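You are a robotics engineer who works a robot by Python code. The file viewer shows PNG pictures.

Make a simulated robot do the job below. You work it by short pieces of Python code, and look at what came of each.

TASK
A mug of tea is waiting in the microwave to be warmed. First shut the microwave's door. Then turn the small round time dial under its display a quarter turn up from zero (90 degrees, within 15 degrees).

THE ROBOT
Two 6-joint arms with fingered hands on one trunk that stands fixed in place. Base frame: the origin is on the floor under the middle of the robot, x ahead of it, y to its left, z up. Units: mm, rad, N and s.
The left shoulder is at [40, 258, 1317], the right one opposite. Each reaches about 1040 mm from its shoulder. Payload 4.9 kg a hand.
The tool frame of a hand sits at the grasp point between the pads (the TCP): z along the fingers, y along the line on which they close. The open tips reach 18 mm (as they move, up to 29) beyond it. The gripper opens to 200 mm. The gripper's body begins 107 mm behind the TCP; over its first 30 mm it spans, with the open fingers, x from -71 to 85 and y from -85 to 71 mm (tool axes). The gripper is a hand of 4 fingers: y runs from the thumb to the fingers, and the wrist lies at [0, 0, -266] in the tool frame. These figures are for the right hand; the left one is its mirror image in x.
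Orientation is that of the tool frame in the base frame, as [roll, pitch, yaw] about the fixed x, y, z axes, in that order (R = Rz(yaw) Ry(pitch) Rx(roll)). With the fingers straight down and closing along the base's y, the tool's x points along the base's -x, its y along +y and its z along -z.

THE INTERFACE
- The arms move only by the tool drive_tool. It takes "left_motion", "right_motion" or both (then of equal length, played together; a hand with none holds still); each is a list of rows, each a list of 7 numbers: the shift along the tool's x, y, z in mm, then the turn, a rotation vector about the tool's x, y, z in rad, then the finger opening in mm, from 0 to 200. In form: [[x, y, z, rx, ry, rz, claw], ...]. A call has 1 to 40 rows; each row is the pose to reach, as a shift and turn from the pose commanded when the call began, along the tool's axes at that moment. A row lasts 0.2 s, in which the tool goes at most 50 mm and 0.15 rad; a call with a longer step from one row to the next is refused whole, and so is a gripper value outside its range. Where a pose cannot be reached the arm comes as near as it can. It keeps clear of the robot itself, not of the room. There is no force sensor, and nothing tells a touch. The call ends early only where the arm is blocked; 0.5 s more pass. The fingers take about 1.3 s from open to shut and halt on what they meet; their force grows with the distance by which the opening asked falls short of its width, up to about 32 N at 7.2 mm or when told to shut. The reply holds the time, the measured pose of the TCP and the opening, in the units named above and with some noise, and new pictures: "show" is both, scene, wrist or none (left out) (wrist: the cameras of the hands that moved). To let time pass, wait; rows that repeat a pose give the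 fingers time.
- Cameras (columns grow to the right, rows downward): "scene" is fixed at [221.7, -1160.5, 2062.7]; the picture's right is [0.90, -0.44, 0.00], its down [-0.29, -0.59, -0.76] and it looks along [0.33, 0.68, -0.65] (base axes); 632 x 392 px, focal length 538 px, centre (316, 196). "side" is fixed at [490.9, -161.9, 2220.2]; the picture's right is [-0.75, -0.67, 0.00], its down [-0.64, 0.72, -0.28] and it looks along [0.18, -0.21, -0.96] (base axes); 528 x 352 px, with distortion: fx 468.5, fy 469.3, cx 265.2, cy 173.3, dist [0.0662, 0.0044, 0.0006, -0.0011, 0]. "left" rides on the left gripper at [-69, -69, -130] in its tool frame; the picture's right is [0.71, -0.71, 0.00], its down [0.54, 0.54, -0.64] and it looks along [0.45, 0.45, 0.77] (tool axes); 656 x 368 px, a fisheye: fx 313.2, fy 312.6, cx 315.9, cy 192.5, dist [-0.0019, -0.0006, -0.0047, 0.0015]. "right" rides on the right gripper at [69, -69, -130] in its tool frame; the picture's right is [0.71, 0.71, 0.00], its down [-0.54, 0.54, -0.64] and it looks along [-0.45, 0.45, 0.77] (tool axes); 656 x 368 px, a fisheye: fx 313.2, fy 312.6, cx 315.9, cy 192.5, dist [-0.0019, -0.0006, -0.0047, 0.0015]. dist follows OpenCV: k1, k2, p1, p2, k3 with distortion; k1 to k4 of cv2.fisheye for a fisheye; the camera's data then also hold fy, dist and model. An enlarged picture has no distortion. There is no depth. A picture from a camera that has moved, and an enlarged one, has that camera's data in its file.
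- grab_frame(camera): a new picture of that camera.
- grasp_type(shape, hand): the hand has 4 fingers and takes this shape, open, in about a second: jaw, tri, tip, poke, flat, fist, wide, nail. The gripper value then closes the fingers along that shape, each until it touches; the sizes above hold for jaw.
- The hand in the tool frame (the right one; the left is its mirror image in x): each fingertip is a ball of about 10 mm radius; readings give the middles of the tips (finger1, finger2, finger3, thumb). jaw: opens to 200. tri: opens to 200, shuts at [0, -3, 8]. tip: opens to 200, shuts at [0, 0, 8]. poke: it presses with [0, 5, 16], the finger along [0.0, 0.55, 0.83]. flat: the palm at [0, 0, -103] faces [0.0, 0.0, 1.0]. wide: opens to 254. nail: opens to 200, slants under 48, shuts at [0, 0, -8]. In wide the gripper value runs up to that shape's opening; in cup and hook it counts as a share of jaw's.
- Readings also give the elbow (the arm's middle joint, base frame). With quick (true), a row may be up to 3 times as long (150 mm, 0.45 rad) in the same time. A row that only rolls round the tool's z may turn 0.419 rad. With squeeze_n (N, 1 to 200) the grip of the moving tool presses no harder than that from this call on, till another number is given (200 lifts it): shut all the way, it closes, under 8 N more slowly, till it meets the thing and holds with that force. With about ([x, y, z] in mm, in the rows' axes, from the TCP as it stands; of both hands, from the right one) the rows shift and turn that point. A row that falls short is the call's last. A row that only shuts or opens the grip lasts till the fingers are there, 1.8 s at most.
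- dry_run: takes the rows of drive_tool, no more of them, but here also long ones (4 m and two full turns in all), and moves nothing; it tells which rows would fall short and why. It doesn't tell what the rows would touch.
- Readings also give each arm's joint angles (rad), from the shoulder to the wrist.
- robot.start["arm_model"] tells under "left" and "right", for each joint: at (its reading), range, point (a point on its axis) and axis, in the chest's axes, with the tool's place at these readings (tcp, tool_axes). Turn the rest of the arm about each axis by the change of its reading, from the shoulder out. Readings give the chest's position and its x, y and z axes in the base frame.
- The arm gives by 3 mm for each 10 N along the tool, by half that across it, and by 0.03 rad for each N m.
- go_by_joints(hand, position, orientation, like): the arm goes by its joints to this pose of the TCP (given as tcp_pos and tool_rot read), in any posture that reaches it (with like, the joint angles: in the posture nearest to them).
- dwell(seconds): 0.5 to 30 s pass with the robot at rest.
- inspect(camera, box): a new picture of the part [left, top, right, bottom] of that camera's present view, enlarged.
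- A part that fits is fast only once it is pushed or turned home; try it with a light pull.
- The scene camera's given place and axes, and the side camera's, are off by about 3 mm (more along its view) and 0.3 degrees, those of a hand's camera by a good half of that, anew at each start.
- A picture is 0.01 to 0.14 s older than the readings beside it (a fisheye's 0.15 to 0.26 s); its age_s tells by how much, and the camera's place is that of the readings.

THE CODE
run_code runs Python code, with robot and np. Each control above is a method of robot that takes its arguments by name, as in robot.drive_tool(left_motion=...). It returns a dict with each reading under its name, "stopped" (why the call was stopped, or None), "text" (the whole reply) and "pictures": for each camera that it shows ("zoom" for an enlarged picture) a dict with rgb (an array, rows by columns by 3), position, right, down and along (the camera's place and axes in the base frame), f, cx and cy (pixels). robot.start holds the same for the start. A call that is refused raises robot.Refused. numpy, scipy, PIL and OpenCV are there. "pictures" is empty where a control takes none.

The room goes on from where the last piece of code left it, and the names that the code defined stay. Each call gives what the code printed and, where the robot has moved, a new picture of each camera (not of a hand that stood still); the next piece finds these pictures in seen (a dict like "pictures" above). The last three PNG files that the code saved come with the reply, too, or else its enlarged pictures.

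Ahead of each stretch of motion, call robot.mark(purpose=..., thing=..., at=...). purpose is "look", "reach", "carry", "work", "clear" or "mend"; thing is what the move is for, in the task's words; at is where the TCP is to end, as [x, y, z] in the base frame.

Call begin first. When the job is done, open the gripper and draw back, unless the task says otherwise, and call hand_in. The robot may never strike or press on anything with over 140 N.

Request:
begin()

```text
The code runs in /workdir/runs/start0.
clock: 0.0
left_tcp_pos: [443.8, 405.4, 1200.5]
left_tool_rot: [-3.141, 0.0, -3.14]
left_finger_gap: 199.8
left_shape: jaw
left_fingertips: [[-110.0, 0.3, 8.4], [0.3, 109.7, 7.8], [109.9, -0.1, 7.9], [0.0, -110.2, 8.4]]
left_joint angles: [-0.024, 2.395, 0.0, 2.054, -1.223, 1.419, -1.63]
left_elbow: [78.6, 512.2, 1587.8]
right_tcp_pos: [401.5, -456.9, 1275.1]
right_tool_rot: [-3.142, 0.002, 2.613]
right_finger_gap: 199.8
right_shape: jaw
right_fingertips: [[109.3, -0.1, 7.2], [0.2, 110.0, 8.0], [-109.1, 0.0, 8.1], [0.4, -110.3, 8.8]]
right_joint angles: [0.262, 2.126, 0.0, 2.009, -1.592, 1.936, 1.841]
right_elbow: [20.2, -574.4, 1515.4]
chest position: [-0.0, 0.4, 1316.3]
chest axes: [[1.0, 0.0, 0.0], [0.0, 1.0, 0.0], [0.0, 0.0, 1.0]]
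at 0 s; pictures: scene, right, left, side
```

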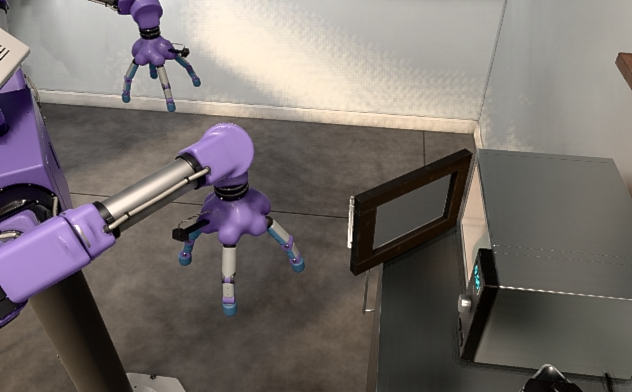

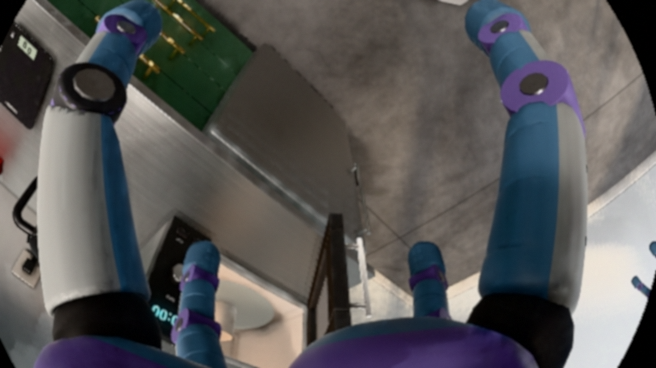

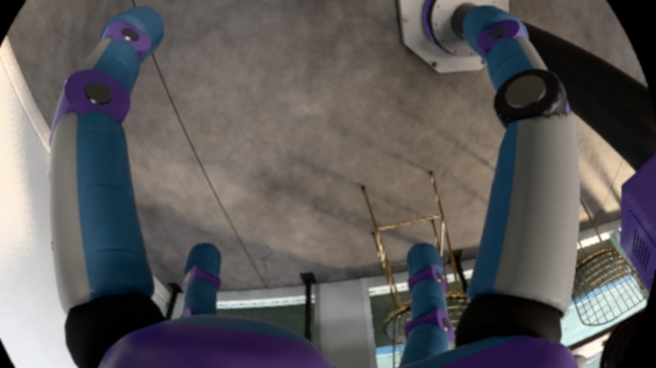

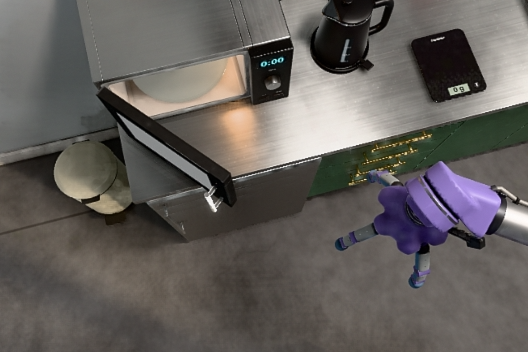

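```python
import json
print(robot.start.keys())
print(json.dumps(robot.start["arm_model"], default=lambda o: o.tolist() if hasattr(o,'tolist') else str(o)))
for k,v in robot.start['pictures'].items():
    print(k, {a:(b if a!='rgb' else b.shape) for a,b in v.items()})
r=robot.inspect(camera="side", box=[230,20,320,120])
r2=robot.inspect(camera="scene", box=[430,230,530,370])
r3=robot.inspect(camera="side", box=[80,50,300,230])
```

```text
dict_keys(['stopped', 'text', 'clock', 'left_tcp_pos', 'left_tool_rot', 'left_finger_gap', 'left_shape', 'left_fingertips', 'left_joint angles', 'left_elbow', 'right_tcp_pos', 'right_tool_rot', 'right_finger_gap', 'right_shape', 'right_fingertips', 'right_joint angles', 'right_elbow', 'chest position', 'chest axes', 'pictures', 'arm_model'])
{"left": {"at": [-0.02426, 2.39424, 0.0, 2.05495, -1.22313, 1.41983, -1.62944], "range": [[-1.15192, 2.96706], [-0.40143, 2.56563], [0.0, 0.0], [0.03491, 2.51327], [-2.86234, 2.86234], [-2.86234, 2.86234], [-3.00197, 3.00197]], "point": [[40.0, 181.6, 0.0], [40.0, 258.1, 0.0], [42.0, 334.2, 82.1], [79.4, 511.7, 272.8], [206.8, 491.2, 247.5], [443.9, 405.6, 149.4], [443.9, 405.6, 94.4]], "axis": [[0.0, -1.0, 0.0], [0.9997, 0.0, -0.0242], [0.0, 0.0, 0.0], [-0.0165, 0.7335, -0.6795], [-0.8766, 0.3163, 0.3627], [-0.0517, 0.8644, 0.5001], [-0.0002, 0.0, 1.0]], "slides": [false, false, false, false, false, false, false], "tcp": [444.0, 405.6, -116.3], "tool_axes": [[-1.0, -0.0009, -0.0002], [-0.0009, 1.0, 0.0], [0.0002, 0.0, -1.0]]}, "right": {"at": [0.26093, 2.12546, 0.0, 2.00975, -1.59122, 1.93487, 1.84185], "range": [[-1.15192, 2.96706], [-0.40143, 2.56563], [0.0, 0.0], [0.03491, 2.51327], [-2.86234, 2.86234], [-2.86234, 2.86234], [-3.00197, 3.00197]], "point": [[40.0, -181.7, 0.0], [40.0, -258.1, 0.0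], [24.8, -353.3, 57.0], [21.0, -575.3, 198.3], [149.1, -554.6, 219.2], [401.3, -456.8, 223.9], [401.3, -456.8, 168.9]], "axis": [[0.0, -1.0, 0.0], [-0.9662, 0.0, -0.258], [0.0, 0.0, 0.0], [-0.2193, 0.5267, 0.8213], [0.9323, 0.3612, 0.0173], [0.2213, 0.8375, -0.4996], [0.0002, 0.0006, -1.0]], "slides": [false, false, false, false, false, false, false], "tcp": [401.4, -456.7, -41.8], "tool_axes": [[-0.8631, 0.505, 0.0001], [0.505, 0.8631, 0.0007], [0.0002, 0.0006, -1.0]]}}
scene {'position': array([  221.7, -1160.5,  2062.7]), 'right': array([ 0.8996, -0.4368,  0.    ]), 'down': array([-0.2859, -0.5888, -0.7561]), 'along': array([ 0.3302,  0.6801, -0.6545]), 'f': 538.5, 'cx': 316.0, 'cy': 196.0, 'age_s': 0.074, 'rgb': (392, 632, 3)}
right {'position': array([ 306. , -480.7, 1404.8]), 'right': array([-0.2526,  0.9676,  0.001 ]), 'down': array([0.7415, 0.1929, 0.6427]), 'along': array([ 0.6217,  0.1631, -0.7661]), 'f': 313.2, 'cx': 315.9, 'cy': 192.5, 'fy': 312.6, 'dist': array([-0.0019, -0.0006, -0.0047,  0.0015]), 'model': 'fisheye', 'age_s': 0.194, 'rgb': (368, 656, 3)}
left {'position': array([ 513.2,  335.7, 1329.6]), 'right': array([-7.072e-01, -7.070e-01, -7.000e-04]), 'down': array([-0.5422,  0.5417,  0.6423]), 'along': array([-0.4537,  0.4546, -0.7665]), 'f': 313.2, 'cx': 315.9, 'cy': 192.5, 'fy': 312.6, 'dist': array([-0.0019, -0.0006, -0.0047,  0.0015]), 'model': 'fisheye', 'age_s': 0.246, 'rgb': (368, 656, 3)}
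side {'position': array([ 490.9, -161.9, 2220.2]), 'right': array([-0.7462, -0.6657,  0.    ]), 'down': array([-0.6399,  0.7172, -0.2758]), 'along': array([ 0.1836, -0.2058, -0.9612]), 'f': 468.5, 'cx': 265.2, 'cy': 173.3, 'fy': 469.3, 'dist': array([ 0.0662,  0.0044,  0.0006, -0.0011,  0.    ]), 'model': 'radial', 'age_s': 0.097, 'rgb': (352, 528, 3)}
at 0 s; pictures: 002_zoom.png, 003_zoom.png, 004_zoom.png
```

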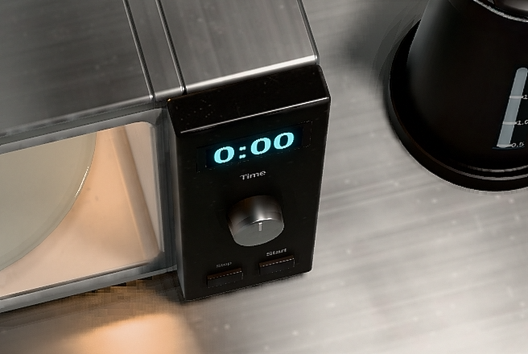

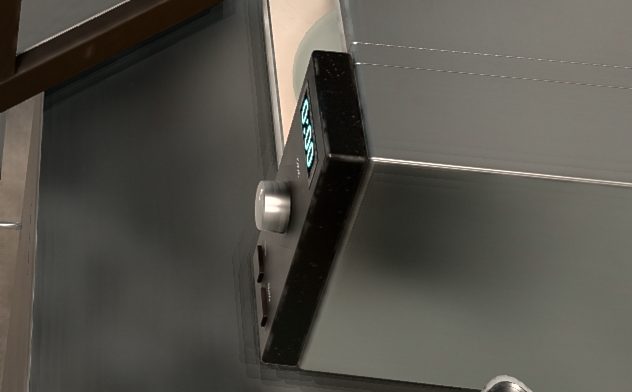

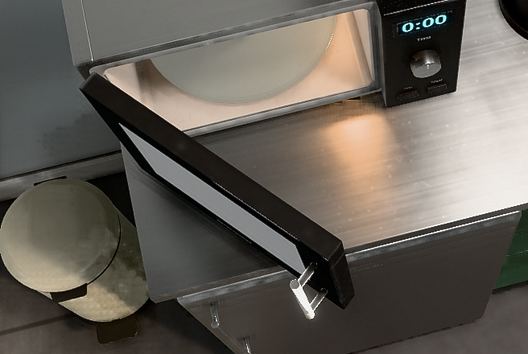

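```python
import cv2
from PIL import Image
from scipy.spatial.transform import Rotation as Rot
def cam(r,k='zoom'):
    return r['pictures'][k]
def ray(c,u,v):
    if c.get('model')=='fisheye':
        K=np.array([[c['f'],0,c['cx']],[0,c['fy'],c['cy']],[0,0,1.]])
        p=cv2.fisheye.undistortPoints(np.array([[[u,v]]],float),K,np.array(c['dist'],float))[0,0]
    elif c.get('model')=='radial':
        K=np.array([[c['f'],0,c['cx']],[0,c['fy'],c['cy']],[0,0,1.]])
        p=cv2.undistortPoints(np.array([[[u,v]]],float),K,np.array(c['dist'],float))[0,0]
    else:
        p=[(u-c['cx'])/c['f'],(v-c['cy'])/c.get('fy',c['f'])]
    d=np.array(c['along'])+p[0]*np.array(c['right'])+p[1]*np.array(c['down'])
    return np.array(c['position'],float), d/np.linalg.norm(d)
def proj(c,P):
    d=np.array(P,float)-c['position']
    q=np.array([d@c['right'],d@c['down'],d@c['along']])
    K=np.array([[c['f'],0,c['cx']],[0,c.get('fy',c['f']),c['cy']],[0,0,1.]])
    if c.get('model')=='fisheye':
        return cv2.fisheye.projectPoints(q.reshape(1,1,3),np.zeros(3),np.zeros(3),K,np.array(c['dist'],float))[0].ravel()
    if c.get('model')=='radial':
        return cv2.projectPoints(q.reshape(1,1,3),np.zeros(3),np.zeros(3),K,np.array(c['dist'],float))[0].ravel()
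    return np.array([K[0,0]*q[0]/q[2]+K[0,2],K[1,1]*q[1]/q[2]+K[1,2]])
def tri(*obs):
    A=np.zeros((3,3));b=np.zeros(3);rs=[]
    for c,u,v in obs:
        o,d=ray(c,u,v);M=np.eye(3)-np.outer(d,d);A+=M;b+=M@o;rs.append((o,M))
    P=np.linalg.solve(A,b)
    return P.round(1),[round(float(np.linalg.norm(M@(P-o))),1) for o,M in rs]
def onplane(c,u,v,n,p0):
    o,d=ray(c,u,v);n=np.array(n,float);t=(np.array(p0)-o)@n/(d@n);return (o+t*d).round(1)
zs1=cam(r);zc1=cam(r2);zs2=cam(r3)
print({a:(b if a!='rgb' else b.shape) for a,b in zs1.items()})
zc2=cam(robot.inspect(camera="scene", box=[330,135,500,290]))
zc3=cam(robot.inspect(camera="scene", box=[330,185,400,285]))
zs3=cam(robot.inspect(camera="side", box=[180,155,260,225]))
```

```text
{'position': array([ 490.9, -161.9, 2220.2]), 'right': array([-0.7462, -0.6657,  0.    ]), 'down': array([-0.6399,  0.7172, -0.2758]), 'along': array([ 0.1836, -0.2058, -0.9612]), 'f': 1677.5, 'cx': 228.8, 'cy': 544.2, 'age_s': 0.097, 'rgb': (354, 528, 3)}
at 0 s; pictures: 005_zoom.png, 006_zoom.png, 007_zoom.png
```

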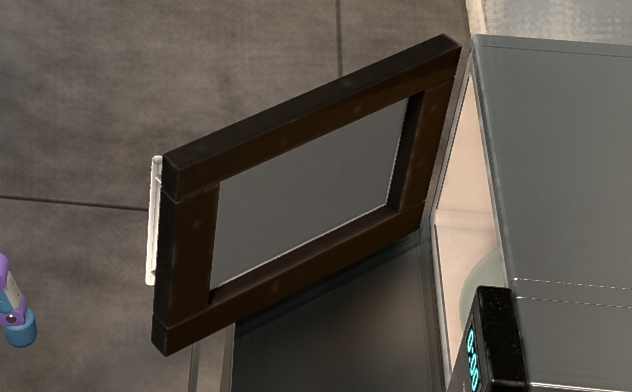

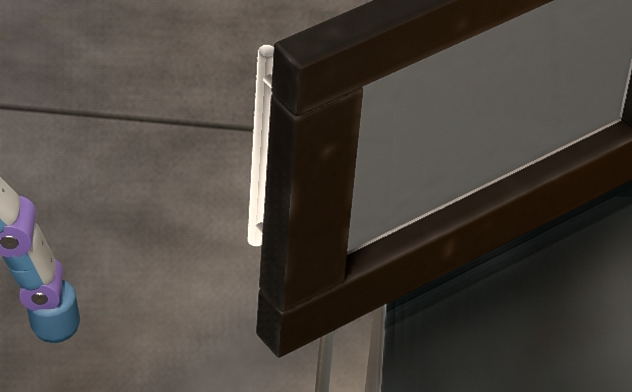

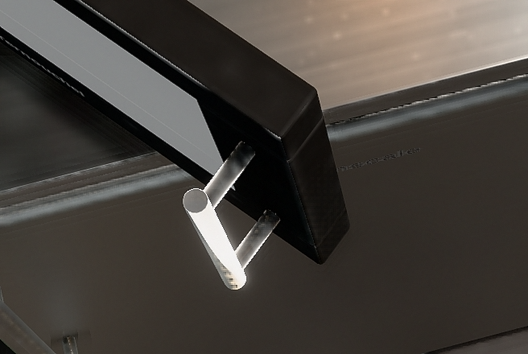

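```python
print('handle top',tri((zs3,195,201),(zc3,266,50)))
print('handle bot',tri((zs3,235,280),(zc3,255,241)))
print('door top outer free',tri((zs3,282,138),(zc3,275,44)))
print('door top inner free',tri((zs3,317,91),(zc3,298,69)))
print('door bot inner free',tri((zs3,350,224),(zc3,280,357)))
print('door bot outer free',tri((zs3,321,264),(zc3,257,333)))
print('door top outer hinge',tri((zs2,80,87),(zc2,445,34)))
print('door top inner hinge',tri((zs2,95,72),(zc2,461,45)))
print('panel top front right',tri((zs1,330,98),(zc1,329,156)))
print('panel top back right',tri((zs1,320,64),(zc1,367,158)))
print('panel top front left',tri((zs1,177,134),(zc1,313,51)))
print('panel bot front right',tri((zs1,311,270),(zc1,262,362)))
print('dial face',tri((zs1,258,231),(zc1,260,206)))
print('body top front left',tri((zs2,78,66),(zc2,474,35)))
```

```text
handle top (array([ 762.8, -260.3, 1151.2]), [0.2, 0.2])
handle bot (array([ 763. , -259.9,  969.9]), [0.0, 0.0])
door top outer free (array([ 742.7, -303. , 1197. ]), [0.5, 0.5])
door top inner free (array([ 745.3, -329.2, 1196.3]), [0.3, 0.3])
door bot inner free (array([ 746.9, -329.4,  925. ]), [0.2, 0.2])
door bot outer free (array([ 743.6, -302. ,  923.9]), [0.1, 0.1])
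door top outer hinge (array([1114.5, -261. , 1196.6]), [0.3, 0.3])
door top inner hinge (array([1114.9, -286.6, 1198.4]), [0.7, 0.7])
panel top front right (array([ 847.7, -666. , 1195.9]), [0.6, 0.6])
panel top back right (array([ 869.9, -680.8, 1197.8]), [0.9, 0.9])
panel top front left (array([ 907.1, -575.4, 1195.1]), [0.3, 0.3])
panel bot front right (array([ 847.1, -665.3,  923.6]), [0.1, 0.1])
dial face (array([ 859. , -608.1, 1064.2]), [0.5, 0.5])
body top front left (array([1137.3, -278.7, 1198.7]), [1.8, 1.8])
at 0 s; pictures: none, as the robot has not moved
```

```python
zs4=cam(robot.inspect(camera="side", box=[245,52,305,108]))
zc4=cam(robot.inspect(camera="scene", box=[445,275,495,345]))
zs5=cam(robot.inspect(camera="side", box=[280,0,500,146]))
AM=robot.start['arm_model']['right']
CH=np.array(robot.start['chest position'])
def fk(q,full=False):
    R=np.eye(3);t=np.zeros(3);pts=[]
    for i in range(7):
        a=np.array(AM['axis'][i]);p=np.array(AM['point'][i])
        pts.append(R@p+t+CH)
        if np.linalg.norm(a)<.5: continue
        Ri=Rot.from_rotvec(a/np.linalg.norm(a)*(q[i]-AM['at'][i])).as_matrix()
        t=t+R@(p-Ri@p);R=R@Ri
    P=R@np.array(AM['tcp'])+t+CH;T=R@np.array(AM['tool_axes']).T
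    return (P,T,pts) if full else (P,T)
from scipy.optimize import least_squares
idx=[0,1,3,4,5,6]
lo=np.array(AM['range'])[idx,0];hi=np.array(AM['range'])[idx,1]
def ik(P,T,q0,bound=False):
    def f(x):
        q=np.zeros(7);q[idx]=x;p,R=fk(q)
        return np.r_[p-P,300*Rot.from_matrix(R@T.T).as_rotvec()]
    x0=np.array(q0)[idx]
    s=least_squares(f,np.clip(x0,lo+1e-3,hi-1e-3),bounds=(lo,hi)) if bound else least_squares(f,x0)
    q=np.zeros(7);q[idx]=s.x
    return q,np.linalg.norm(s.fun)
def Rrpy(r): return Rot.from_euler('xyz',r).as_matrix()
print(fk(robot.start['right_joint angles'])[0], Rrpy(robot.start['right_tool_rot']).round(3))
def tool(yaw,pitch,roll):
    # z along heading yaw, pitched down by pitch; roll 0: camera straight above the hand
    z=np.array([np.cos(yaw)*np.cos(pitch),np.sin(yaw)*np.cos(pitch),-np.sin(pitch)])
    rgt=np.array([np.sin(yaw),-np.cos(yaw),0]);up=np.cross(rgt,z)
    x=(up+rgt)/2**.5;y=np.cross(z,x)
    return np.c_[x,y,z]@Rot.from_rotvec([0,0,roll]).as_matrix()
T=tool(0,0,0);print(T@np.array([69,-69,0]))
q0=np.array(robot.start['right_joint angles'])
d2r=np.pi/180
for nm,P,yaw in [('pre',[820,-240,1100],-55),('closed',[960,-490,1100],-33.6),('dial',[859,-608,1064],-33.6)]:
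    for roll in (-135,-90,-45,0,45,90,135,180):
        q,e=ik(np.array(P,float),tool(yaw*d2r,0,roll*d2r),q0)
        print(nm,roll,q.round(2),round(e,1),fk(q,True)[2][3].round())
```

```text
[ 401.4077337  -456.69351293 1275.16008925] [[-0.864  0.504  0.002]
 [ 0.504  0.864 -0.001]
 [-0.002  0.    -1.   ]]
[0.00000000e+00 4.44089210e-16 9.75807358e+01]
pre -135 [ 0.67 -0.4   0.    1.02 -5.35  1.38  4.15] 0.0 [ 280. -113. 1068.]
pre -90 [ 0.67 -0.4   0.    1.02 -5.35  1.38  4.93] 0.0 [ 280. -113. 1068.]
pre -45 [-1.34  3.54  0.    1.02 -2.16  1.62  0.35] 0.0 [ 382. -113. 1364.]
pre 0 [ 0.67  5.89  0.    1.02 -1.42 -1.38  4.15] 0.0 [ 280. -113. 1068.]
pre 45 [-1.34  3.54  0.    1.02 -2.16  1.62  1.92] 0.0 [ 382. -113. 1364.]
pre 90 [-1.34  3.54  0.    1.02 -2.16  1.62  2.7 ] 0.0 [ 382. -113. 1364.]
pre 135 [-1.34  3.54  0.    1.02 -2.16  1.62  3.49] 0.0 [ 382. -113. 1364.]
pre 180 [ 0.67 -0.4   0.    1.02 -5.35  1.38  3.36] 0.0 [ 280. -113. 1068.]
closed -135 [-1.46  3.02  0.    0.79  0.91 -0.94  2.88] 0.0 [ 411. -305. 1325.]
closed -90 [ 0.86  0.13  0.    0.79 -4.62  0.58  5.17] 0.0 [ 341. -305. 1099.]
closed -45 [-1.46  3.02  0.    0.79 -2.73  0.94  0.81] 0.0 [ 411. -305. 1325.]
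closed 0 [-1.46  3.01  0.    0.79 -2.73  0.94  1.6 ] 0.0 [ 411. -305. 1325.]
closed 45 [-1.46  3.01  0.    0.79 -2.73  0.94  2.38] 0.0 [ 411. -305. 1325.]
closed 90 [-1.46  3.02  0.    0.79 -2.73  0.94  3.17] 0.0 [ 411. -305. 1325.]
closed 135 [ 0.86  0.13  0.    0.79 -4.62  0.58  2.82] 0.0 [ 341. -305. 1099.]
closed 180 [-1.46  3.02  0.    0.79  0.91 -0.94  2.1 ] 0.0 [ 411. -305. 1325.]
dial -135 [ 0.54  0.37  0.    1.17 -4.21  0.54  4.23] 0.0 [ 246. -393. 1034.]
dial -90 [ 0.54  0.37  0.    1.17 -4.21  0.54  5.01] 0.0 [ 246. -393. 1034.]
dial -45 [-1.33  2.77  0.    1.17 -3.18  1.15  1.02] 0.0 [ 386. -393. 1366.]
dial 0 [-1.33  2.77  0.    1.17 -3.19  1.15  1.8 ] 0.0 [ 386. -393. 1366.]
dial 45 [-1.33  2.77  0.    1.17 -3.19  1.15  2.59] 0.0 [ 386. -393. 1366.]
dial 90 [-1.33  2.77  0.    1.17 -3.18  1.15  3.37] 0.0 [ 386. -393. 1366.]
dial 135 [-1.33  2.77  0.    1.17  0.58 -1.15  1.64] 0.0 [ 386. -393. 1366.]
dial 180 [ 0.54  0.37  0.    1.17 -4.21  0.54  3.44] 0.0 [ 246. -393. 1034.]
at 0 s; pictures: 008_zoom.png, 009_zoom.png, 010_zoom.png
```

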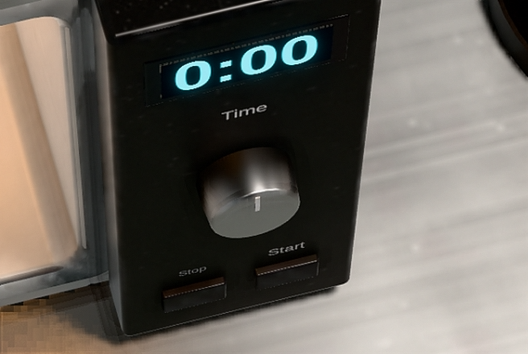

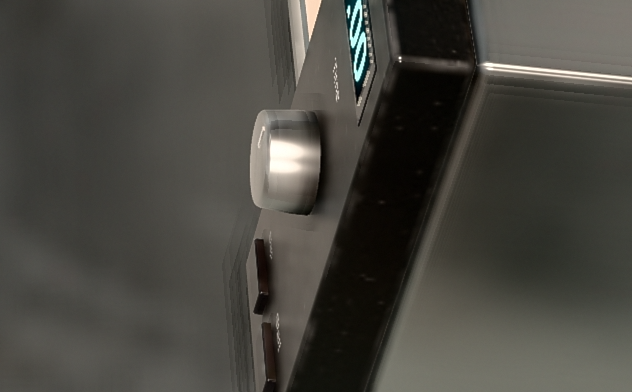

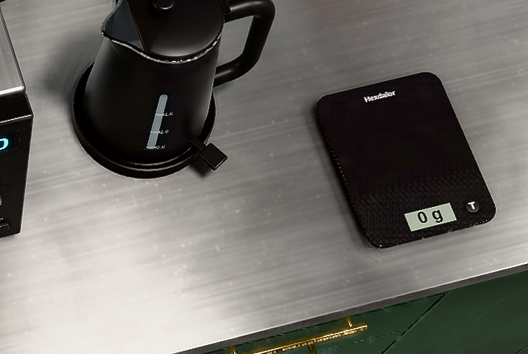

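```python
tv=np.array([0.553,0.833,0]);tv/=np.linalg.norm(tv);nv=np.array([-tv[1],tv[0],0]);up=np.array([0,0,1.])
P0=np.array([847.4,-665.7,0])
def loc(P): P=np.array(P)-P0; return np.array([P@tv,P@nv,P[2]]).round(1)
print('mark',loc(tri((zs4,257,204),(zc4,262,137))[0]))
print('face',loc(tri((zs4,257,215),(zc4,260,162))[0]))
print('start btn top right',loc(tri((zs4,318,262),(zc4,264,392))[0]), 'stop btn',loc(tri((zs4,163,297),(zc4,255,241))[0]))
D=tri((zs4,257,215),(zc4,260,162))[0]
def overlay(c,curves,name,s=2):
    im=cv2.resize(c['rgb'],None,fx=s,fy=s,interpolation=cv2.INTER_CUBIC).copy()
    for cv_,col in curves:
        for P in cv_:
            p=(proj(c,P)+.5)*s-.5
            cv2.circle(im,(int(round(p[0])),int(round(p[1]))),1,col,-1)
    Image.fromarray(im).save(name)
def circ(C,r,n=40): return [C+r*(np.cos(a)*tv+np.sin(a)*up) for a in np.linspace(0,2*np.pi,n,endpoint=False)]
h=loc(D)[1]
cur=[(circ(D,19),(255,0,0)),(circ(D-h*nv,20),(0,255,0))]
overlay(zs4,cur,'o1.png');overlay(zc4,cur,'o2.png')
print(D,h)
qA=np.array([0.6,0,0,1.6,1.2,1.0,0.3])
for P,yaw,pit in [([660,-240,1220],0,20),([680,-230,1220],-5,20),([700,-220,1230],-8,20),([790,-240,1185],-22,20),([806,-280,1174],-40,20),([935,-502,1174],-33.6,20),([859,-608,1064],-33.6,0)]:
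    q,e=ik(np.array(P,float),tool(yaw*d2r,pit*d2r,0),qA,True);print(P,yaw,q.round(2),round(e,1),fk(q,True)[2][3].round())
qS,e=ik(np.array([680,-230,1220.]),tool(-5*d2r,20*d2r,0),qA,True)
for s in np.linspace(0,1,11):
    p,R,pts=fk(q0+(qS-q0)*s,True);print(round(s,1),p.round(),R[:,2].round(2),'wrist',pts[5].round(),'elbow',pts[3].round())
```

```text
mark [  54.4   24.8 1078.2]
face [  53.4   23.  1063.5]
start btn top right [ 16.7   4.3 958.2] stop btn [ 90.9   4.8 963.2]
[ 857.8 -608.5 1063.5] 23.0
[660, -240, 1220] 0 [ 0.34 -0.14  0.    2.31  2.53  1.71 -1.4 ] 0.0 [ 193. -207.  978.]
[680, -230, 1220] -5 [ 0.36 -0.33  0.    2.24  2.36  1.6  -1.42] 0.0 [ 195. -136.  998.]
[700, -220, 1230] -8 [ 0.42 -0.4   0.    2.17  2.27  1.56 -1.39] 2.6 [ 209. -112. 1015.]
[790, -240, 1185] -22 [ 0.53 -0.36  0.    1.8   2.06  1.31 -0.93] 0.0 [ 244. -126. 1031.]
[806, -280, 1174] -40 [ 0.64 -0.34  0.    1.56  1.69  1.4  -0.59] 0.0 [ 276. -132. 1054.]
[935, -502, 1174] -33.6 [ 0.94  0.18  0.    1.07  2.38  1.08 -0.51] 0.0 [ 355. -324. 1125.]
[859, -608, 1064] -33.6 [0.53 0.37 0.   1.17 2.07 0.54 0.3 ] 0.0 [ 245. -393. 1034.]
0.0 [ 401. -457. 1275.] [ 0. -0. -1.] wrist [ 401. -457. 1541.] elbow [  21. -575. 1515.]
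0.1 [ 370. -327. 1272.] [-0.15  0.55 -0.82] wrist [ 410. -472. 1491.] elbow [  41. -613. 1435.]
0.2 [ 330. -244. 1343.] [-0.34  0.86 -0.37] wrist [ 420. -474. 1441.] elbow [  65. -630. 1348.]
0.3 [ 295. -239. 1445.] [-0.51  0.84  0.19] wrist [ 430. -462. 1394.] elbow [  91. -625. 1261.]
0.4 [ 284. -311. 1527.] [-0.58  0.48  0.65] wrist [ 439. -439. 1353.] elbow [ 117. -597. 1178.]
0.5 [ 310. -424. 1549.] [-0.51 -0.06  0.86] wrist [ 446. -407. 1321.] elbow [ 142. -549. 1105.]
0.6 [ 375. -526. 1499.] [-0.28 -0.59  0.75] wrist [ 450. -369. 1299.] elbow [ 165. -484. 1045.]
0.7 [ 468. -568. 1397.] [ 0.06 -0.91  0.41] wrist [ 451. -326. 1287.] elbow [ 182. -405. 1002.]
0.8 [ 566. -522. 1287.] [ 0.45 -0.9   0.01] wrist [ 448. -284. 1286.] elbow [ 194. -317.  980.]
0.9 [ 645. -396. 1217.] [ 0.77 -0.57 -0.29] wrist [ 441. -244. 1294.] elbow [ 198. -225.  978.]
1.0 [ 680. -230. 1220.] [ 0.94 -0.08 -0.34] wrist [ 431. -208. 1311.] elbow [ 195. -136.  998.]
at 0 s; pictures: o1.png, o2.png
```

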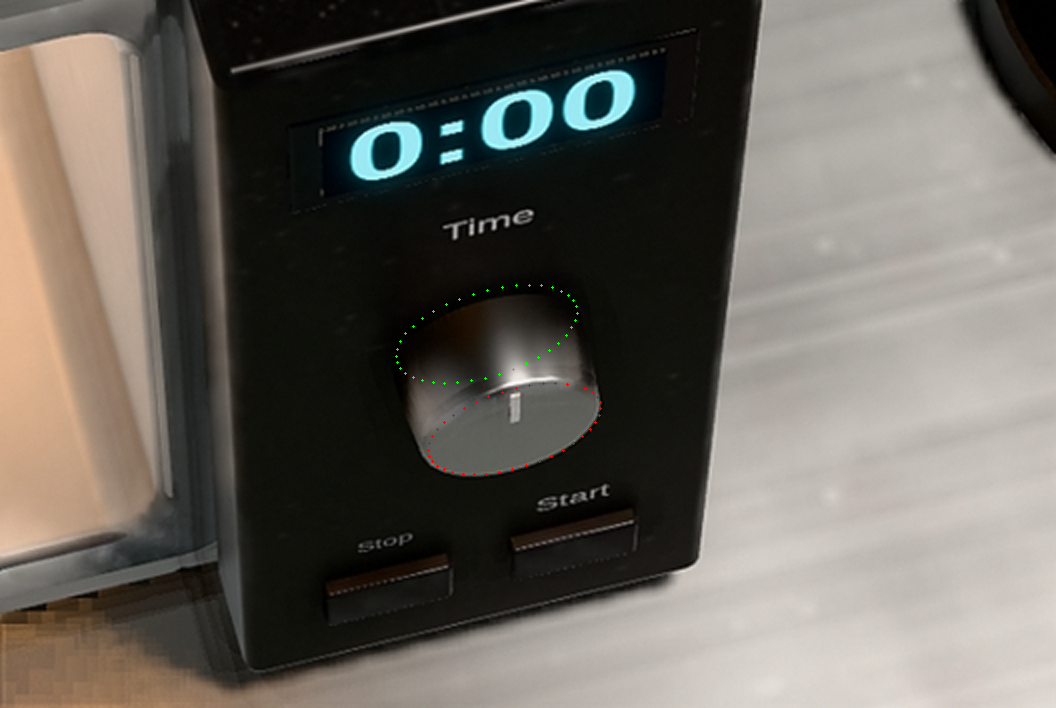

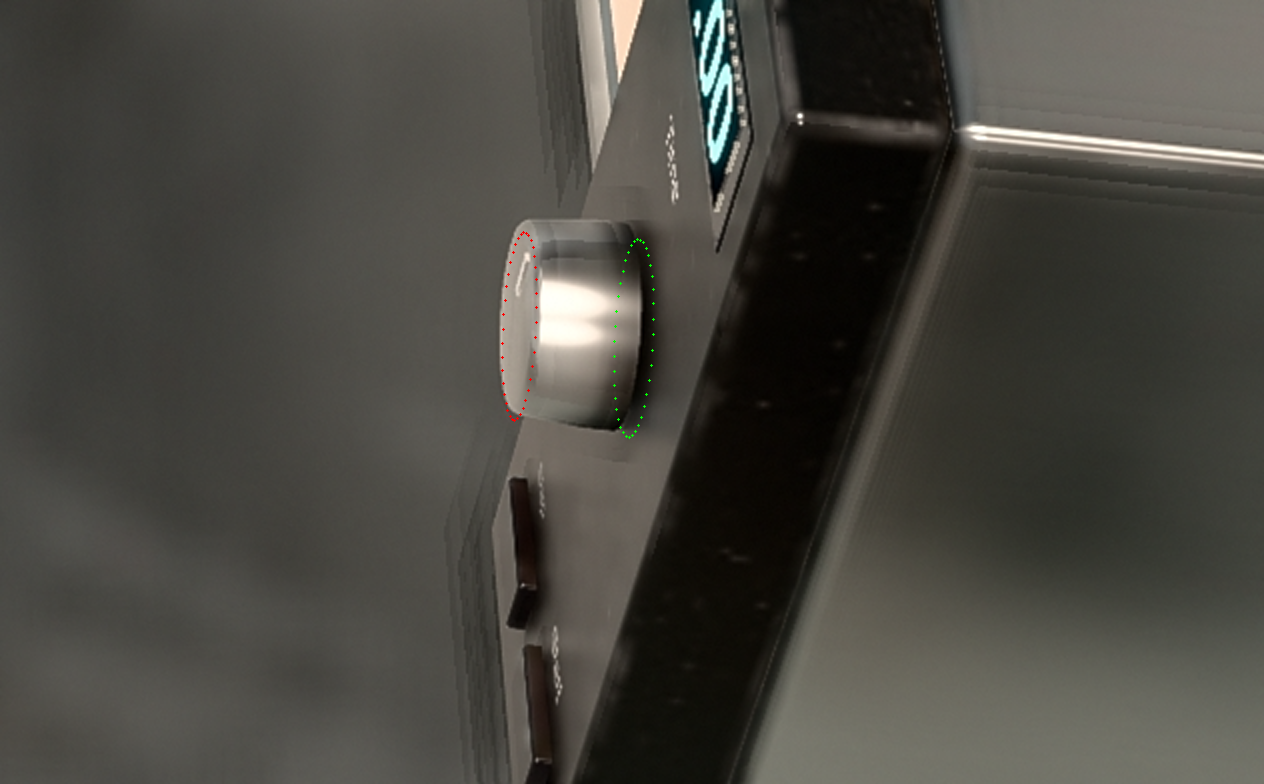

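```python
qB=np.array([0.4,0,0,2.0,-0.5,-1.5,0.0])
def wrap(a): return (a+np.pi)%(2*np.pi)-np.pi
def ikB(P,T,seed=qB):
    best=None
    for q7 in (-2,0,2):
        s=np.array(seed,float);s[6]=q7
        q,e=ik(np.array(P,float),T,s,True)
        if q[5]<0 and (best is None or e<best[1]): best=(q,e)
    return best
for P,yaw,pit in [([660,-240,1220],0,20),([660,-260,1230],0,10),([790,-240,1185],-22,20),([806,-280,1174],-40,20),([935,-502,1174],-33.6,20),([859,-608,1064],-33.6,0)]:
  for roll in (-90,0,90):
    q,e=ikB(P,tool(yaw*d2r,pit*d2r,roll*d2r));print(P,yaw,roll,q.round(2),round(e,1))
qS,e=ikB([660,-240,1220.],tool(0,20*d2r,0))
for s in np.linspace(0,1,11):
    p,R,pts=fk(q0+(qS-q0)*s,True);print(round(s,1),p.round(),R[:,2].round(2),'cam',(R@np.array([1,-1,0])/2**.5).round(2),'wrist',pts[5].round(),'elbow',pts[3].round())
```

```text
[660, -240, 1220] 0 -90 [ 0.34 -0.14  0.    2.31  0.43 -1.71  1.21] 0.0
[660, -240, 1220] 0 0 [ 0.34 -0.14  0.    2.31  0.43 -1.71  2.78] 0.0
[660, -240, 1220] 0 90 [ 0.34 -0.14  0.    2.31  0.43 -1.71 -1.93] 0.0
[660, -260, 1230] 0 -90 [ 0.22  0.02  0.    2.34  0.4  -1.39  1.19] 0.0
[660, -260, 1230] 0 0 [ 0.22  0.02  0.    2.34  0.4  -1.39  2.77] 0.0
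[660, -260, 1230] 0 90 [ 0.22  0.02  0.    2.34  0.4  -1.39 -1.95] 0.0
[790, -240, 1185] -22 -90 [ 0.53 -0.36  0.    1.8  -0.35 -1.32  1.38] 0.0
[790, -240, 1185] -22 0 [ 0.53 -0.36  0.    1.8  -0.34 -1.32  2.95] 0.0
[790, -240, 1185] -22 90 [ 0.53 -0.36  0.    1.8  -0.35 -1.31 -1.76] 0.0
[806, -280, 1174] -40 -90 [ 0.64 -0.35  0.    1.56 -0.66 -1.4   1.78] 0.0
[806, -280, 1174] -40 0 [ 0.64 -0.35  0.    1.56 -0.66 -1.4  -2.93] 0.0
[806, -280, 1174] -40 90 [ 0.64 -0.35  0.    1.56 -0.66 -1.4  -1.36] 0.0
[935, -502, 1174] -33.6 -90 [ 0.94  0.18  0.    1.07 -0.18 -1.08  1.64] 0.0
[935, -502, 1174] -33.6 0 [ 0.95  0.16  0.    1.04 -0.25 -1.08 -3.  ] 13.1
[935, -502, 1174] -33.6 90 [ 0.94  0.18  0.    1.07 -0.18 -1.08 -1.5 ] 0.0
[859, -608, 1064] -33.6 -90 [ 0.54  0.37  0.    1.17 -0.8  -0.54  2.15] 0.0
[859, -608, 1064] -33.6 0 [ 0.53  0.37  0.    1.17 -0.8  -0.54 -2.57] 0.0
[859, -608, 1064] -33.6 90 [ 0.53  0.37  0.    1.17 -0.8  -0.54 -1.  ] 0.0
0.0 [ 401. -457. 1275.] [ 0. -0. -1.] cam [-0.97 -0.25 -0.  ] wrist [ 401. -457. 1541.] elbow [  21. -575. 1515.]
0.1 [ 465. -376. 1250.] [ 0.21  0.35 -0.91] cam [-0.89 -0.31 -0.33] wrist [ 409. -468. 1493.] elbow [  40. -611. 1441.]
0.2 [ 516. -290. 1276.] [ 0.37  0.67 -0.64] cam [-0.78 -0.15 -0.61] wrist [ 417. -468. 1446.] elbow [  61. -629. 1362.]
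0.3 [ 554. -233. 1342.] [ 0.49  0.84 -0.23] cam [-0.66  0.19 -0.72] wrist [ 424. -457. 1403.] elbow [  84. -628. 1281.]
0.4 [ 582. -225. 1419.] [0.57 0.79 0.2 ] cam [-0.57  0.56 -0.6 ] wrist [ 430. -436. 1365.] elbow [ 108. -608. 1203.]
0.5 [ 608. -261. 1472.] [0.66 0.55 0.51] cam [-0.5   0.83 -0.25] wrist [ 433. -408. 1335.] elbow [ 131. -570. 1132.]
0.6 [ 636. -317. 1477.] [0.76 0.22 0.62] cam [-0.41  0.89  0.19] wrist [ 434. -375. 1314.] elbow [ 152. -517. 1070.]
0.7 [ 663. -357. 1433.] [ 0.86 -0.07  0.5 ] cam [-0.29  0.74  0.6 ] wrist [ 433. -339. 1301.] elbow [ 170. -450. 1022.]
0.8 [ 681. -358. 1358.] [ 0.95 -0.21  0.23] cam [-0.11  0.47  0.88] wrist [ 428. -303. 1297.] elbow [ 183. -373.  990.]
0.9 [ 682. -315. 1279.] [ 0.98 -0.17 -0.08] cam [0.11 0.19 0.98] wrist [ 421. -270. 1301.] elbow [ 191. -291.  975.]
1.0 [ 660. -240. 1220.] [ 0.94  0.   -0.34] cam [0.34 0.   0.94] wrist [ 410. -240. 1311.] elbow [ 193. -206.  978.]
at 0 s; pictures: none, as the robot has not moved
```

```python
H=np.array([1114.5,-261,0.]);ang0=np.arctan2(-302.5+261,743-1114.5)%(2*np.pi);ang1=np.arctan2(-tv[1],-tv[0])%(2*np.pi)
print(ang0/d2r,ang1/d2r)
def handpts(p,R,gap=200):
    r=gap/2+10;pts=[]
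    for d in ([1,0],[0,1],[-1,0],[0,-1]):
        d=np.array(d,float)
        for s in (0,.25,.5,.75,1): pts.append(np.r_[d*(r+(60-r)*s),8-108*s])
    pts+= [[69,-69,-130],[85,-85,-140]]
    return p+np.array(pts)@R.T
def door_clear(pts,a=None):
    a=ang0 if a is None else a
    u=np.array([np.cos(a),np.sin(a),0]);n=np.array([u[1],-u[0],0])
    L=np.c_[(pts-H)@u,(pts-H)@n,pts[:,2]]
    def box(lo_,hi_): return np.linalg.norm(np.maximum(np.maximum(np.array(lo_)-L,L-np.array(hi_)),0),axis=1).min()
    return box([0,-27,923],[375,0,1198]),box([342,0,968],[358,50,1152])
p00,R00=fk(q0)
def evalpath(qS):
    ps=[];Rs=[];cl=1e9
    for s in np.linspace(0,1,21):
        p,R=fk(q0+(qS-q0)*s);ps.append(p);Rs.append(R);cl=min(cl,*door_clear(handpts(p,R)))
    ps=np.array(ps);d=ps[-1]-ps[0];t=np.clip((ps-ps[0])@d/(d@d),0,1)
    dev=np.linalg.norm(ps-ps[0]-t[:,None]*d,axis=1).max()
    ln=np.linalg.norm(np.diff(ps,axis=0),axis=1).sum()
    rot=sum(np.linalg.norm(Rot.from_matrix(Rs[i+1]@Rs[i].T).as_rotvec()) for i in range(20))
    return dev,ln,rot,cl,ps[:,2].min()
goal=np.array([790,-240,1185.]);Rg=tool(-22*d2r,20*d2r,-90*d2r)
rng=np.random.default_rng(0)
def cost(x):
    q=np.zeros(7);q[idx]=x
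    dev,ln,rot,cl,zm=evalpath(q);p,R=fk(q)
    rest=np.linalg.norm(p-goal);rr=np.linalg.norm(Rot.from_matrix(R@Rg.T).as_rotvec())
    return ln+rest+150*(rot+rr)+5*max(0,dev-160)+5*max(0,60-cl)+2000*max(0,q[1]-0.9)+2000*max(0,q[5]+0.55)+2000*max(0,q[3]-2.3)
from scipy.optimize import minimize
for x0 in ([0.34,0.8,2.0,0.0,-0.9,1.3],[0.3,0.3,2.0,-0.4,-1.0,1.5]):
    s=minimize(cost,np.array(x0),method='Nelder-Mead',options=dict(maxfev=700,xatol=.01,fatol=1))
    q=np.zeros(7);q[idx]=s.x;p,R,pts=fk(q,True)
    print(round(s.fun),q.round(2),np.round(evalpath(q),1),p.round(),R[:,2].round(2),(R@np.array([1,-1,0])/2**.5).round(2),pts[5].round(),pts[3].round())
```

```text
186.3740444920522 236.42118627499926
1420 [ 0.27  0.78  0.    2.17  0.   -0.55  1.5 ] [ 160.2  571.1    2.9  114.6 1253.9] [ 684. -369. 1400.] [0.92 0.04 0.39] [ 0.09  0.95 -0.31] [ 440. -381. 1296.] [ 142. -519. 1068.]
1374 [ 0.16  0.32  0.    2.12 -0.53 -0.55  2.13] [ 155.7  567.5    3.2   60.1 1233.1] [ 693. -377. 1294.] [ 0.9  -0.22  0.38] [0.09 0.94 0.33] [ 454. -318. 1194.] [ 128. -374.  971.]
at 0 s; pictures: none, as the robot has not moved
```

```python
for P,yaw,pit,roll in [([670,-320,1280],-5,-10,-90),([670,-300,1280],-5,-5,-90),([660,-300,1260],-8,-8,-90),([660,-280,1260],-8,0,-90),([670,-330,1280],-10,-15,-90),([660,-300,1250],-12,-10,-90)]:
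    q,e=ikB(P,tool(yaw*d2r,pit*d2r,roll*d2r));print(P,yaw,pit,q.round(2),round(e,1),np.round(evalpath(q),1),fk(q,True)[2][3].round())
```

```text
[670, -320, 1280] -5 -10 [ 0.14  0.29  0.    2.29  0.07 -0.82  1.39] 0.0 [ 172.8  639.3    3.4   72.3 1237.2] [ 121. -365.  967.]
[670, -300, 1280] -5 -5 [ 0.19  0.15  0.    2.31  0.17 -1.    1.26] 0.0 [ 178.6  683.5    3.6   80.  1240.6] [ 142. -313.  960.]
[660, -300, 1260] -8 -8 [ 0.1   0.04  0.    2.31  0.   -0.84  1.19] 0.0 [ 174.7  660.8    3.6   75.8 1230.1] [ 110. -274.  949.]
[660, -280, 1260] -8 0 [ 0.18 -0.12  0.    2.34  0.1  -1.1   1.08] 0.0 [ 187.2  722.8    3.8   79.3 1235.6] [ 138. -212.  958.]
[670, -330, 1280] -10 -15 [ 0.11  0.19  0.    2.25 -0.18 -0.68  1.4 ] 0.0 [ 167.   618.6    3.4   54.8 1231. ] [ 114. -327.  956.]
[660, -300, 1250] -12 -10 [ 0.07 -0.09  0.    2.28 -0.16 -0.71  1.13] 0.0 [ 171.4  650.8    3.6   64.6 1223.8] [  99. -225.  948.]
at 0 s; pictures: none, as the robot has not moved
```

```python
PS=np.array([670,-300,1275.]);TS=tool(-4*d2r,-4*d2r,-90*d2r)
qS,e=ikB(PS,TS);print(qS.round(2),e,np.round(evalpath(qS),1))
robot.mark(purpose="reach",thing="the microwave's door",at=PS.tolist())
try:
    r=robot.go_by_joints(hand="right",position=PS.tolist(),orientation=Rot.from_matrix(TS).as_euler('xyz').tolist(),like=qS.tolist())
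    print(r['text'])
except robot.Refused as ex: print('refused',ex)
```

```text
[ 0.19  0.19  0.    2.31  0.21 -1.02  1.28] 2.2967455335331207e-13 [ 181.   684.3    3.5   79.3 1241.3]
refused it found no way there; nothing moved
at 0 s; pictures: scene, side
```

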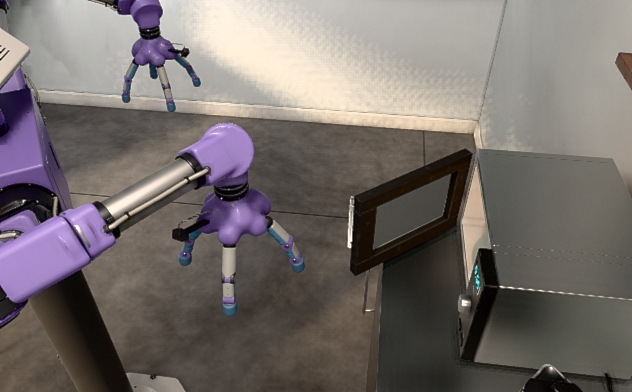

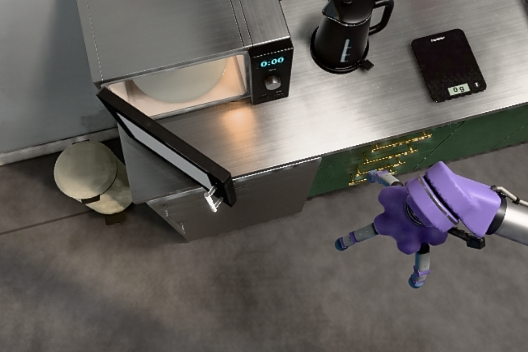

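```python
Pc=np.array(robot.start['right_tcp_pos']);Tc=Rrpy(robot.start['right_tool_rot'])
def row(P,T,g,P0_=None,T0_=None):
    P0_=Pc if P0_ is None else P0_;T0_=Tc if T0_ is None else T0_
    return [*(T0_.T@(np.array(P)-P0_)),*Rot.from_matrix(T0_.T@T).as_rotvec(),float(g)]
for P,T in [(PS,TS),([684,-369,1400],fk([0.27,0.78,0,2.17,0,-0.55,1.5])[1]),([830,-590,1065],tool(-33.6*d2r,0,-150*d2r))]:
    r=robot.dry_run(right_motion=[row(P,T,200)]);print(r['text']);print()
```

```text
right hand would fall short: row 1 (row 1: the arm can't take that pose from this posture; short by 249.0 mm and 1.885 rad; another posture of the arm reaches the last pose)
right fingertips at the last pose, as now bent (base frame): [[678.0, -223.0, 1352.0], [667.0, -377.0, 1352.0], [678.0, -378.0, 1198.0], [689.0, -223.0, 1198.0]]

right hand would fall short: row 1 (row 1: the arm can't take that pose from this posture; short by 267.0 mm and 1.902 rad; another posture of the arm reaches the last pose)
right fingertips at the last pose, as now bent (base frame): [[668.0, -271.0, 1446.0], [655.0, -417.0, 1493.0], [715.0, -466.0, 1360.0], [728.0, -320.0, 1311.0]]

right hand would fall short: row 1 (row 1: the arm can't take that pose from this posture; short by 410.0 mm and 1.641 rad; another posture of the arm reaches the last pose)
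right fingertips at the last pose, as now bent (base frame): [[894.0, -507.0, 1036.0], [852.0, -571.0, 1169.0], [778.0, -682.0, 1092.0], [820.0, -618.0, 958.0]]
at 0 s; pictures: scene, side
```

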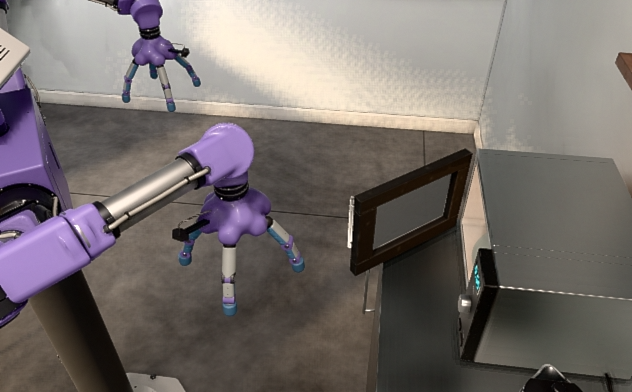

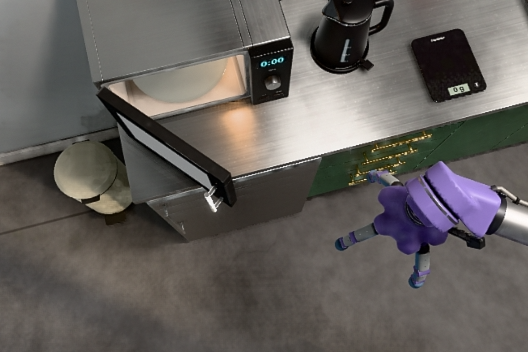

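```python
def evalpath2(qS):
    ss=np.linspace(0,1,21);ps=np.array([fk(q0+(qS-q0)*s)[0] for s in ss])
    return np.linalg.norm(ps-(ps[0]+ss[:,None]*(ps[-1]-ps[0])),axis=1).max()
print(evalpath2(qS))
res=[]
for lim,clr in ((150,110),(120,110),(90,110)):
    def cost(x):
        q=np.zeros(7);q[idx]=x
        dev,ln,rot,cl,zm=evalpath(q);p,R=fk(q);dev2=evalpath2(q)
        rest=np.linalg.norm(p-goal);rr=np.linalg.norm(Rot.from_matrix(R@Rg.T).as_rotvec())
        return ln+rest+150*(rot+rr)+8*max(0,dev2-lim)+5*max(0,clr-cl)+2000*max(0,q[1]-1.1)+2000*max(0,q[5]+0.45)+2000*max(0,q[3]-2.25)
    s=minimize(cost,np.array([0.2,0.7,2.1,-0.3,-0.6,1.5]),method='Nelder-Mead',options=dict(maxfev=450,xatol=.01,fatol=1))
    q=np.zeros(7);q[idx]=s.x;p,R,pts=fk(q,True);res.append(q)
    print(round(s.fun),q.round(2),np.round(evalpath(q),1),round(evalpath2(q)),p.round(),R[:,2].round(2),(R@np.array([1,-1,0])/2**.5).round(2),pts[5].round(),pts[3].round())
```

```text
212.20181805430602
1397 [ 0.08  1.1   0.    2.25 -0.51 -0.45  1.64] [ 138.4  483.3    2.5  109.7 1236.2] 159 [ 642. -336. 1391.] [0.88 0.2  0.42] [ 0.21  0.63 -0.75] [ 407. -390. 1278.] [  86. -590. 1150.]
1637 [ 0.08  1.1   0.    2.25 -0.51 -0.45  1.64] [ 138.4  483.3    2.5  109.7 1236.2] 159 [ 642. -336. 1391.] [0.88 0.2  0.42] [ 0.21  0.63 -0.75] [ 407. -390. 1278.] [  86. -590. 1150.]
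1877 [ 0.08  1.1   0.    2.25 -0.51 -0.45  1.64] [ 138.4  483.3    2.5  109.7 1236.2] 159 [ 642. -336. 1391.] [0.88 0.2  0.42] [ 0.21  0.63 -0.75] [ 407. -390. 1278.] [  86. -590. 1150.]
at 0 s; pictures: none, as the robot has not moved
```

```python
cands=[]
for x0 in ([0.2,0.6,2.2,-0.2,-0.65,1.5],[0.1,0.3,2.2,-0.4,-0.6,1.6]):
    def cost(x):
        q=np.zeros(7);q[idx]=x
        dev,ln,rot,cl,zm=evalpath(q);p,R=fk(q);dev2=evalpath2(q)
        rest=np.linalg.norm(p-goal);rr=np.linalg.norm(Rot.from_matrix(R@Rg.T).as_rotvec())
        return ln+rest+150*(rot+rr)+8*max(0,dev2-180)+5*max(0,90-cl)+2000*max(0,q[1]-0.75)+2000*max(0,q[5]+0.55)+2000*max(0,q[3]-2.28)
    s=minimize(cost,np.array(x0),method='Nelder-Mead',options=dict(maxfev=450,xatol=.01,fatol=1))
    q=np.zeros(7);q[idx]=s.x;p,R,pts=fk(q,True);cands.append(q)
    print(round(s.fun),q.round(2),np.round(evalpath(q),1),round(evalpath2(q)),p.round(),R[:,2].round(2),(R@np.array([1,-1,0])/2**.5).round(2),pts[5].round(),pts[3].round())
```

```text
1383 [ 0.2   0.75  0.    2.16 -0.16 -0.55  1.83] [ 161.7  559.6    2.9   92.3 1248. ] 181 [ 686. -383. 1365.] [ 0.92 -0.01  0.38] [ 0.05  0.99 -0.09] [ 441. -380. 1264.] [ 127. -511. 1055.]
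1500 [ 0.11  0.3   0.    2.23 -0.35 -0.55  1.87] [ 156.9  581.3    3.2   89.5 1228.6] 193 [ 665. -341. 1311.] [ 0.91 -0.14  0.38] [0.05 0.97 0.24] [ 423. -304. 1209.] [ 113. -368.  966.]
at 0 s; pictures: none, as the robot has not moved
```

```python
qS=cands[0];PS,TS=fk(qS);TS=Rot.from_matrix(TS).as_matrix()
robot.mark(purpose="reach",thing="the microwave's door",at=PS.tolist())
try:
    r=robot.go_by_joints(hand="right",position=PS.tolist(),orientation=Rot.from_matrix(TS).as_euler('xyz').tolist(),like=qS.tolist())
    print(r['text'])
except robot.Refused as ex: print('refused',ex)
```

```text
refused it found no way there; nothing moved
at 0 s; pictures: scene, side
```

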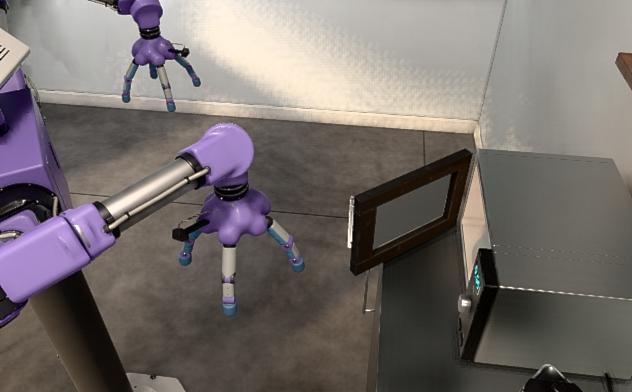

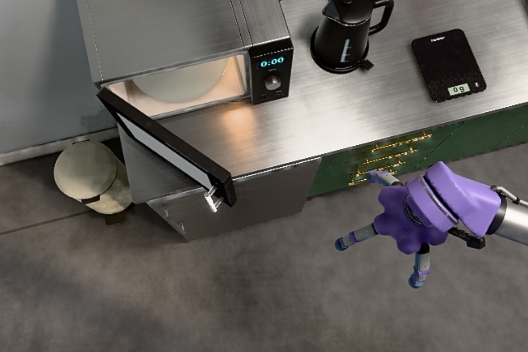

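```python
def orth(R): return Rot.from_matrix(R).as_matrix()
def rows_from_q(qs,g):
    pa,Ra=fk(qs[0]);Ra=orth(Ra)
    out=[]
    for q in qs[1:]:
        p,R=fk(q);out.append(row(p,orth(R),g,pa,Ra))
    return out
def steps(rows):
    a=np.array([[0]*6+[0]]+rows,float)
    dp=np.linalg.norm(np.diff(a[:,:3],axis=0),axis=1);Rs=Rot.from_rotvec(a[:,3:6])
    dr=(Rs[:-1].inv()*Rs[1:]).magnitude()
    return dp,dr
qE,e=ikB([670,-300,1275.],tool(-4*d2r,-4*d2r,-90*d2r))
for qe in (qS,qE):
    rows=rows_from_q([q0+(qe-q0)*s for s in np.linspace(0,1,33)],200)
    print([x.max().round(3) for x in steps(rows)])
    r=robot.dry_run(right_motion=rows);print(r['text']);print()
```

```text
[np.float64(21.991), np.float64(0.096)]
every row is in reach
right fingertips at the last pose, as now bent (base frame): [[668.0, -298.0, 1431.0], [661.0, -451.0, 1445.0], [719.0, -467.0, 1303.0], [727.0, -313.0, 1289.0]]

[np.float64(28.905), np.float64(0.134)]
every row is in reach
right fingertips at the last pose, as now bent (base frame): [[678.0, -223.0, 1352.0], [667.0, -377.0, 1352.0], [678.0, -378.0, 1198.0], [689.0, -223.0, 1198.0]]
at 0 s; pictures: scene, side
```

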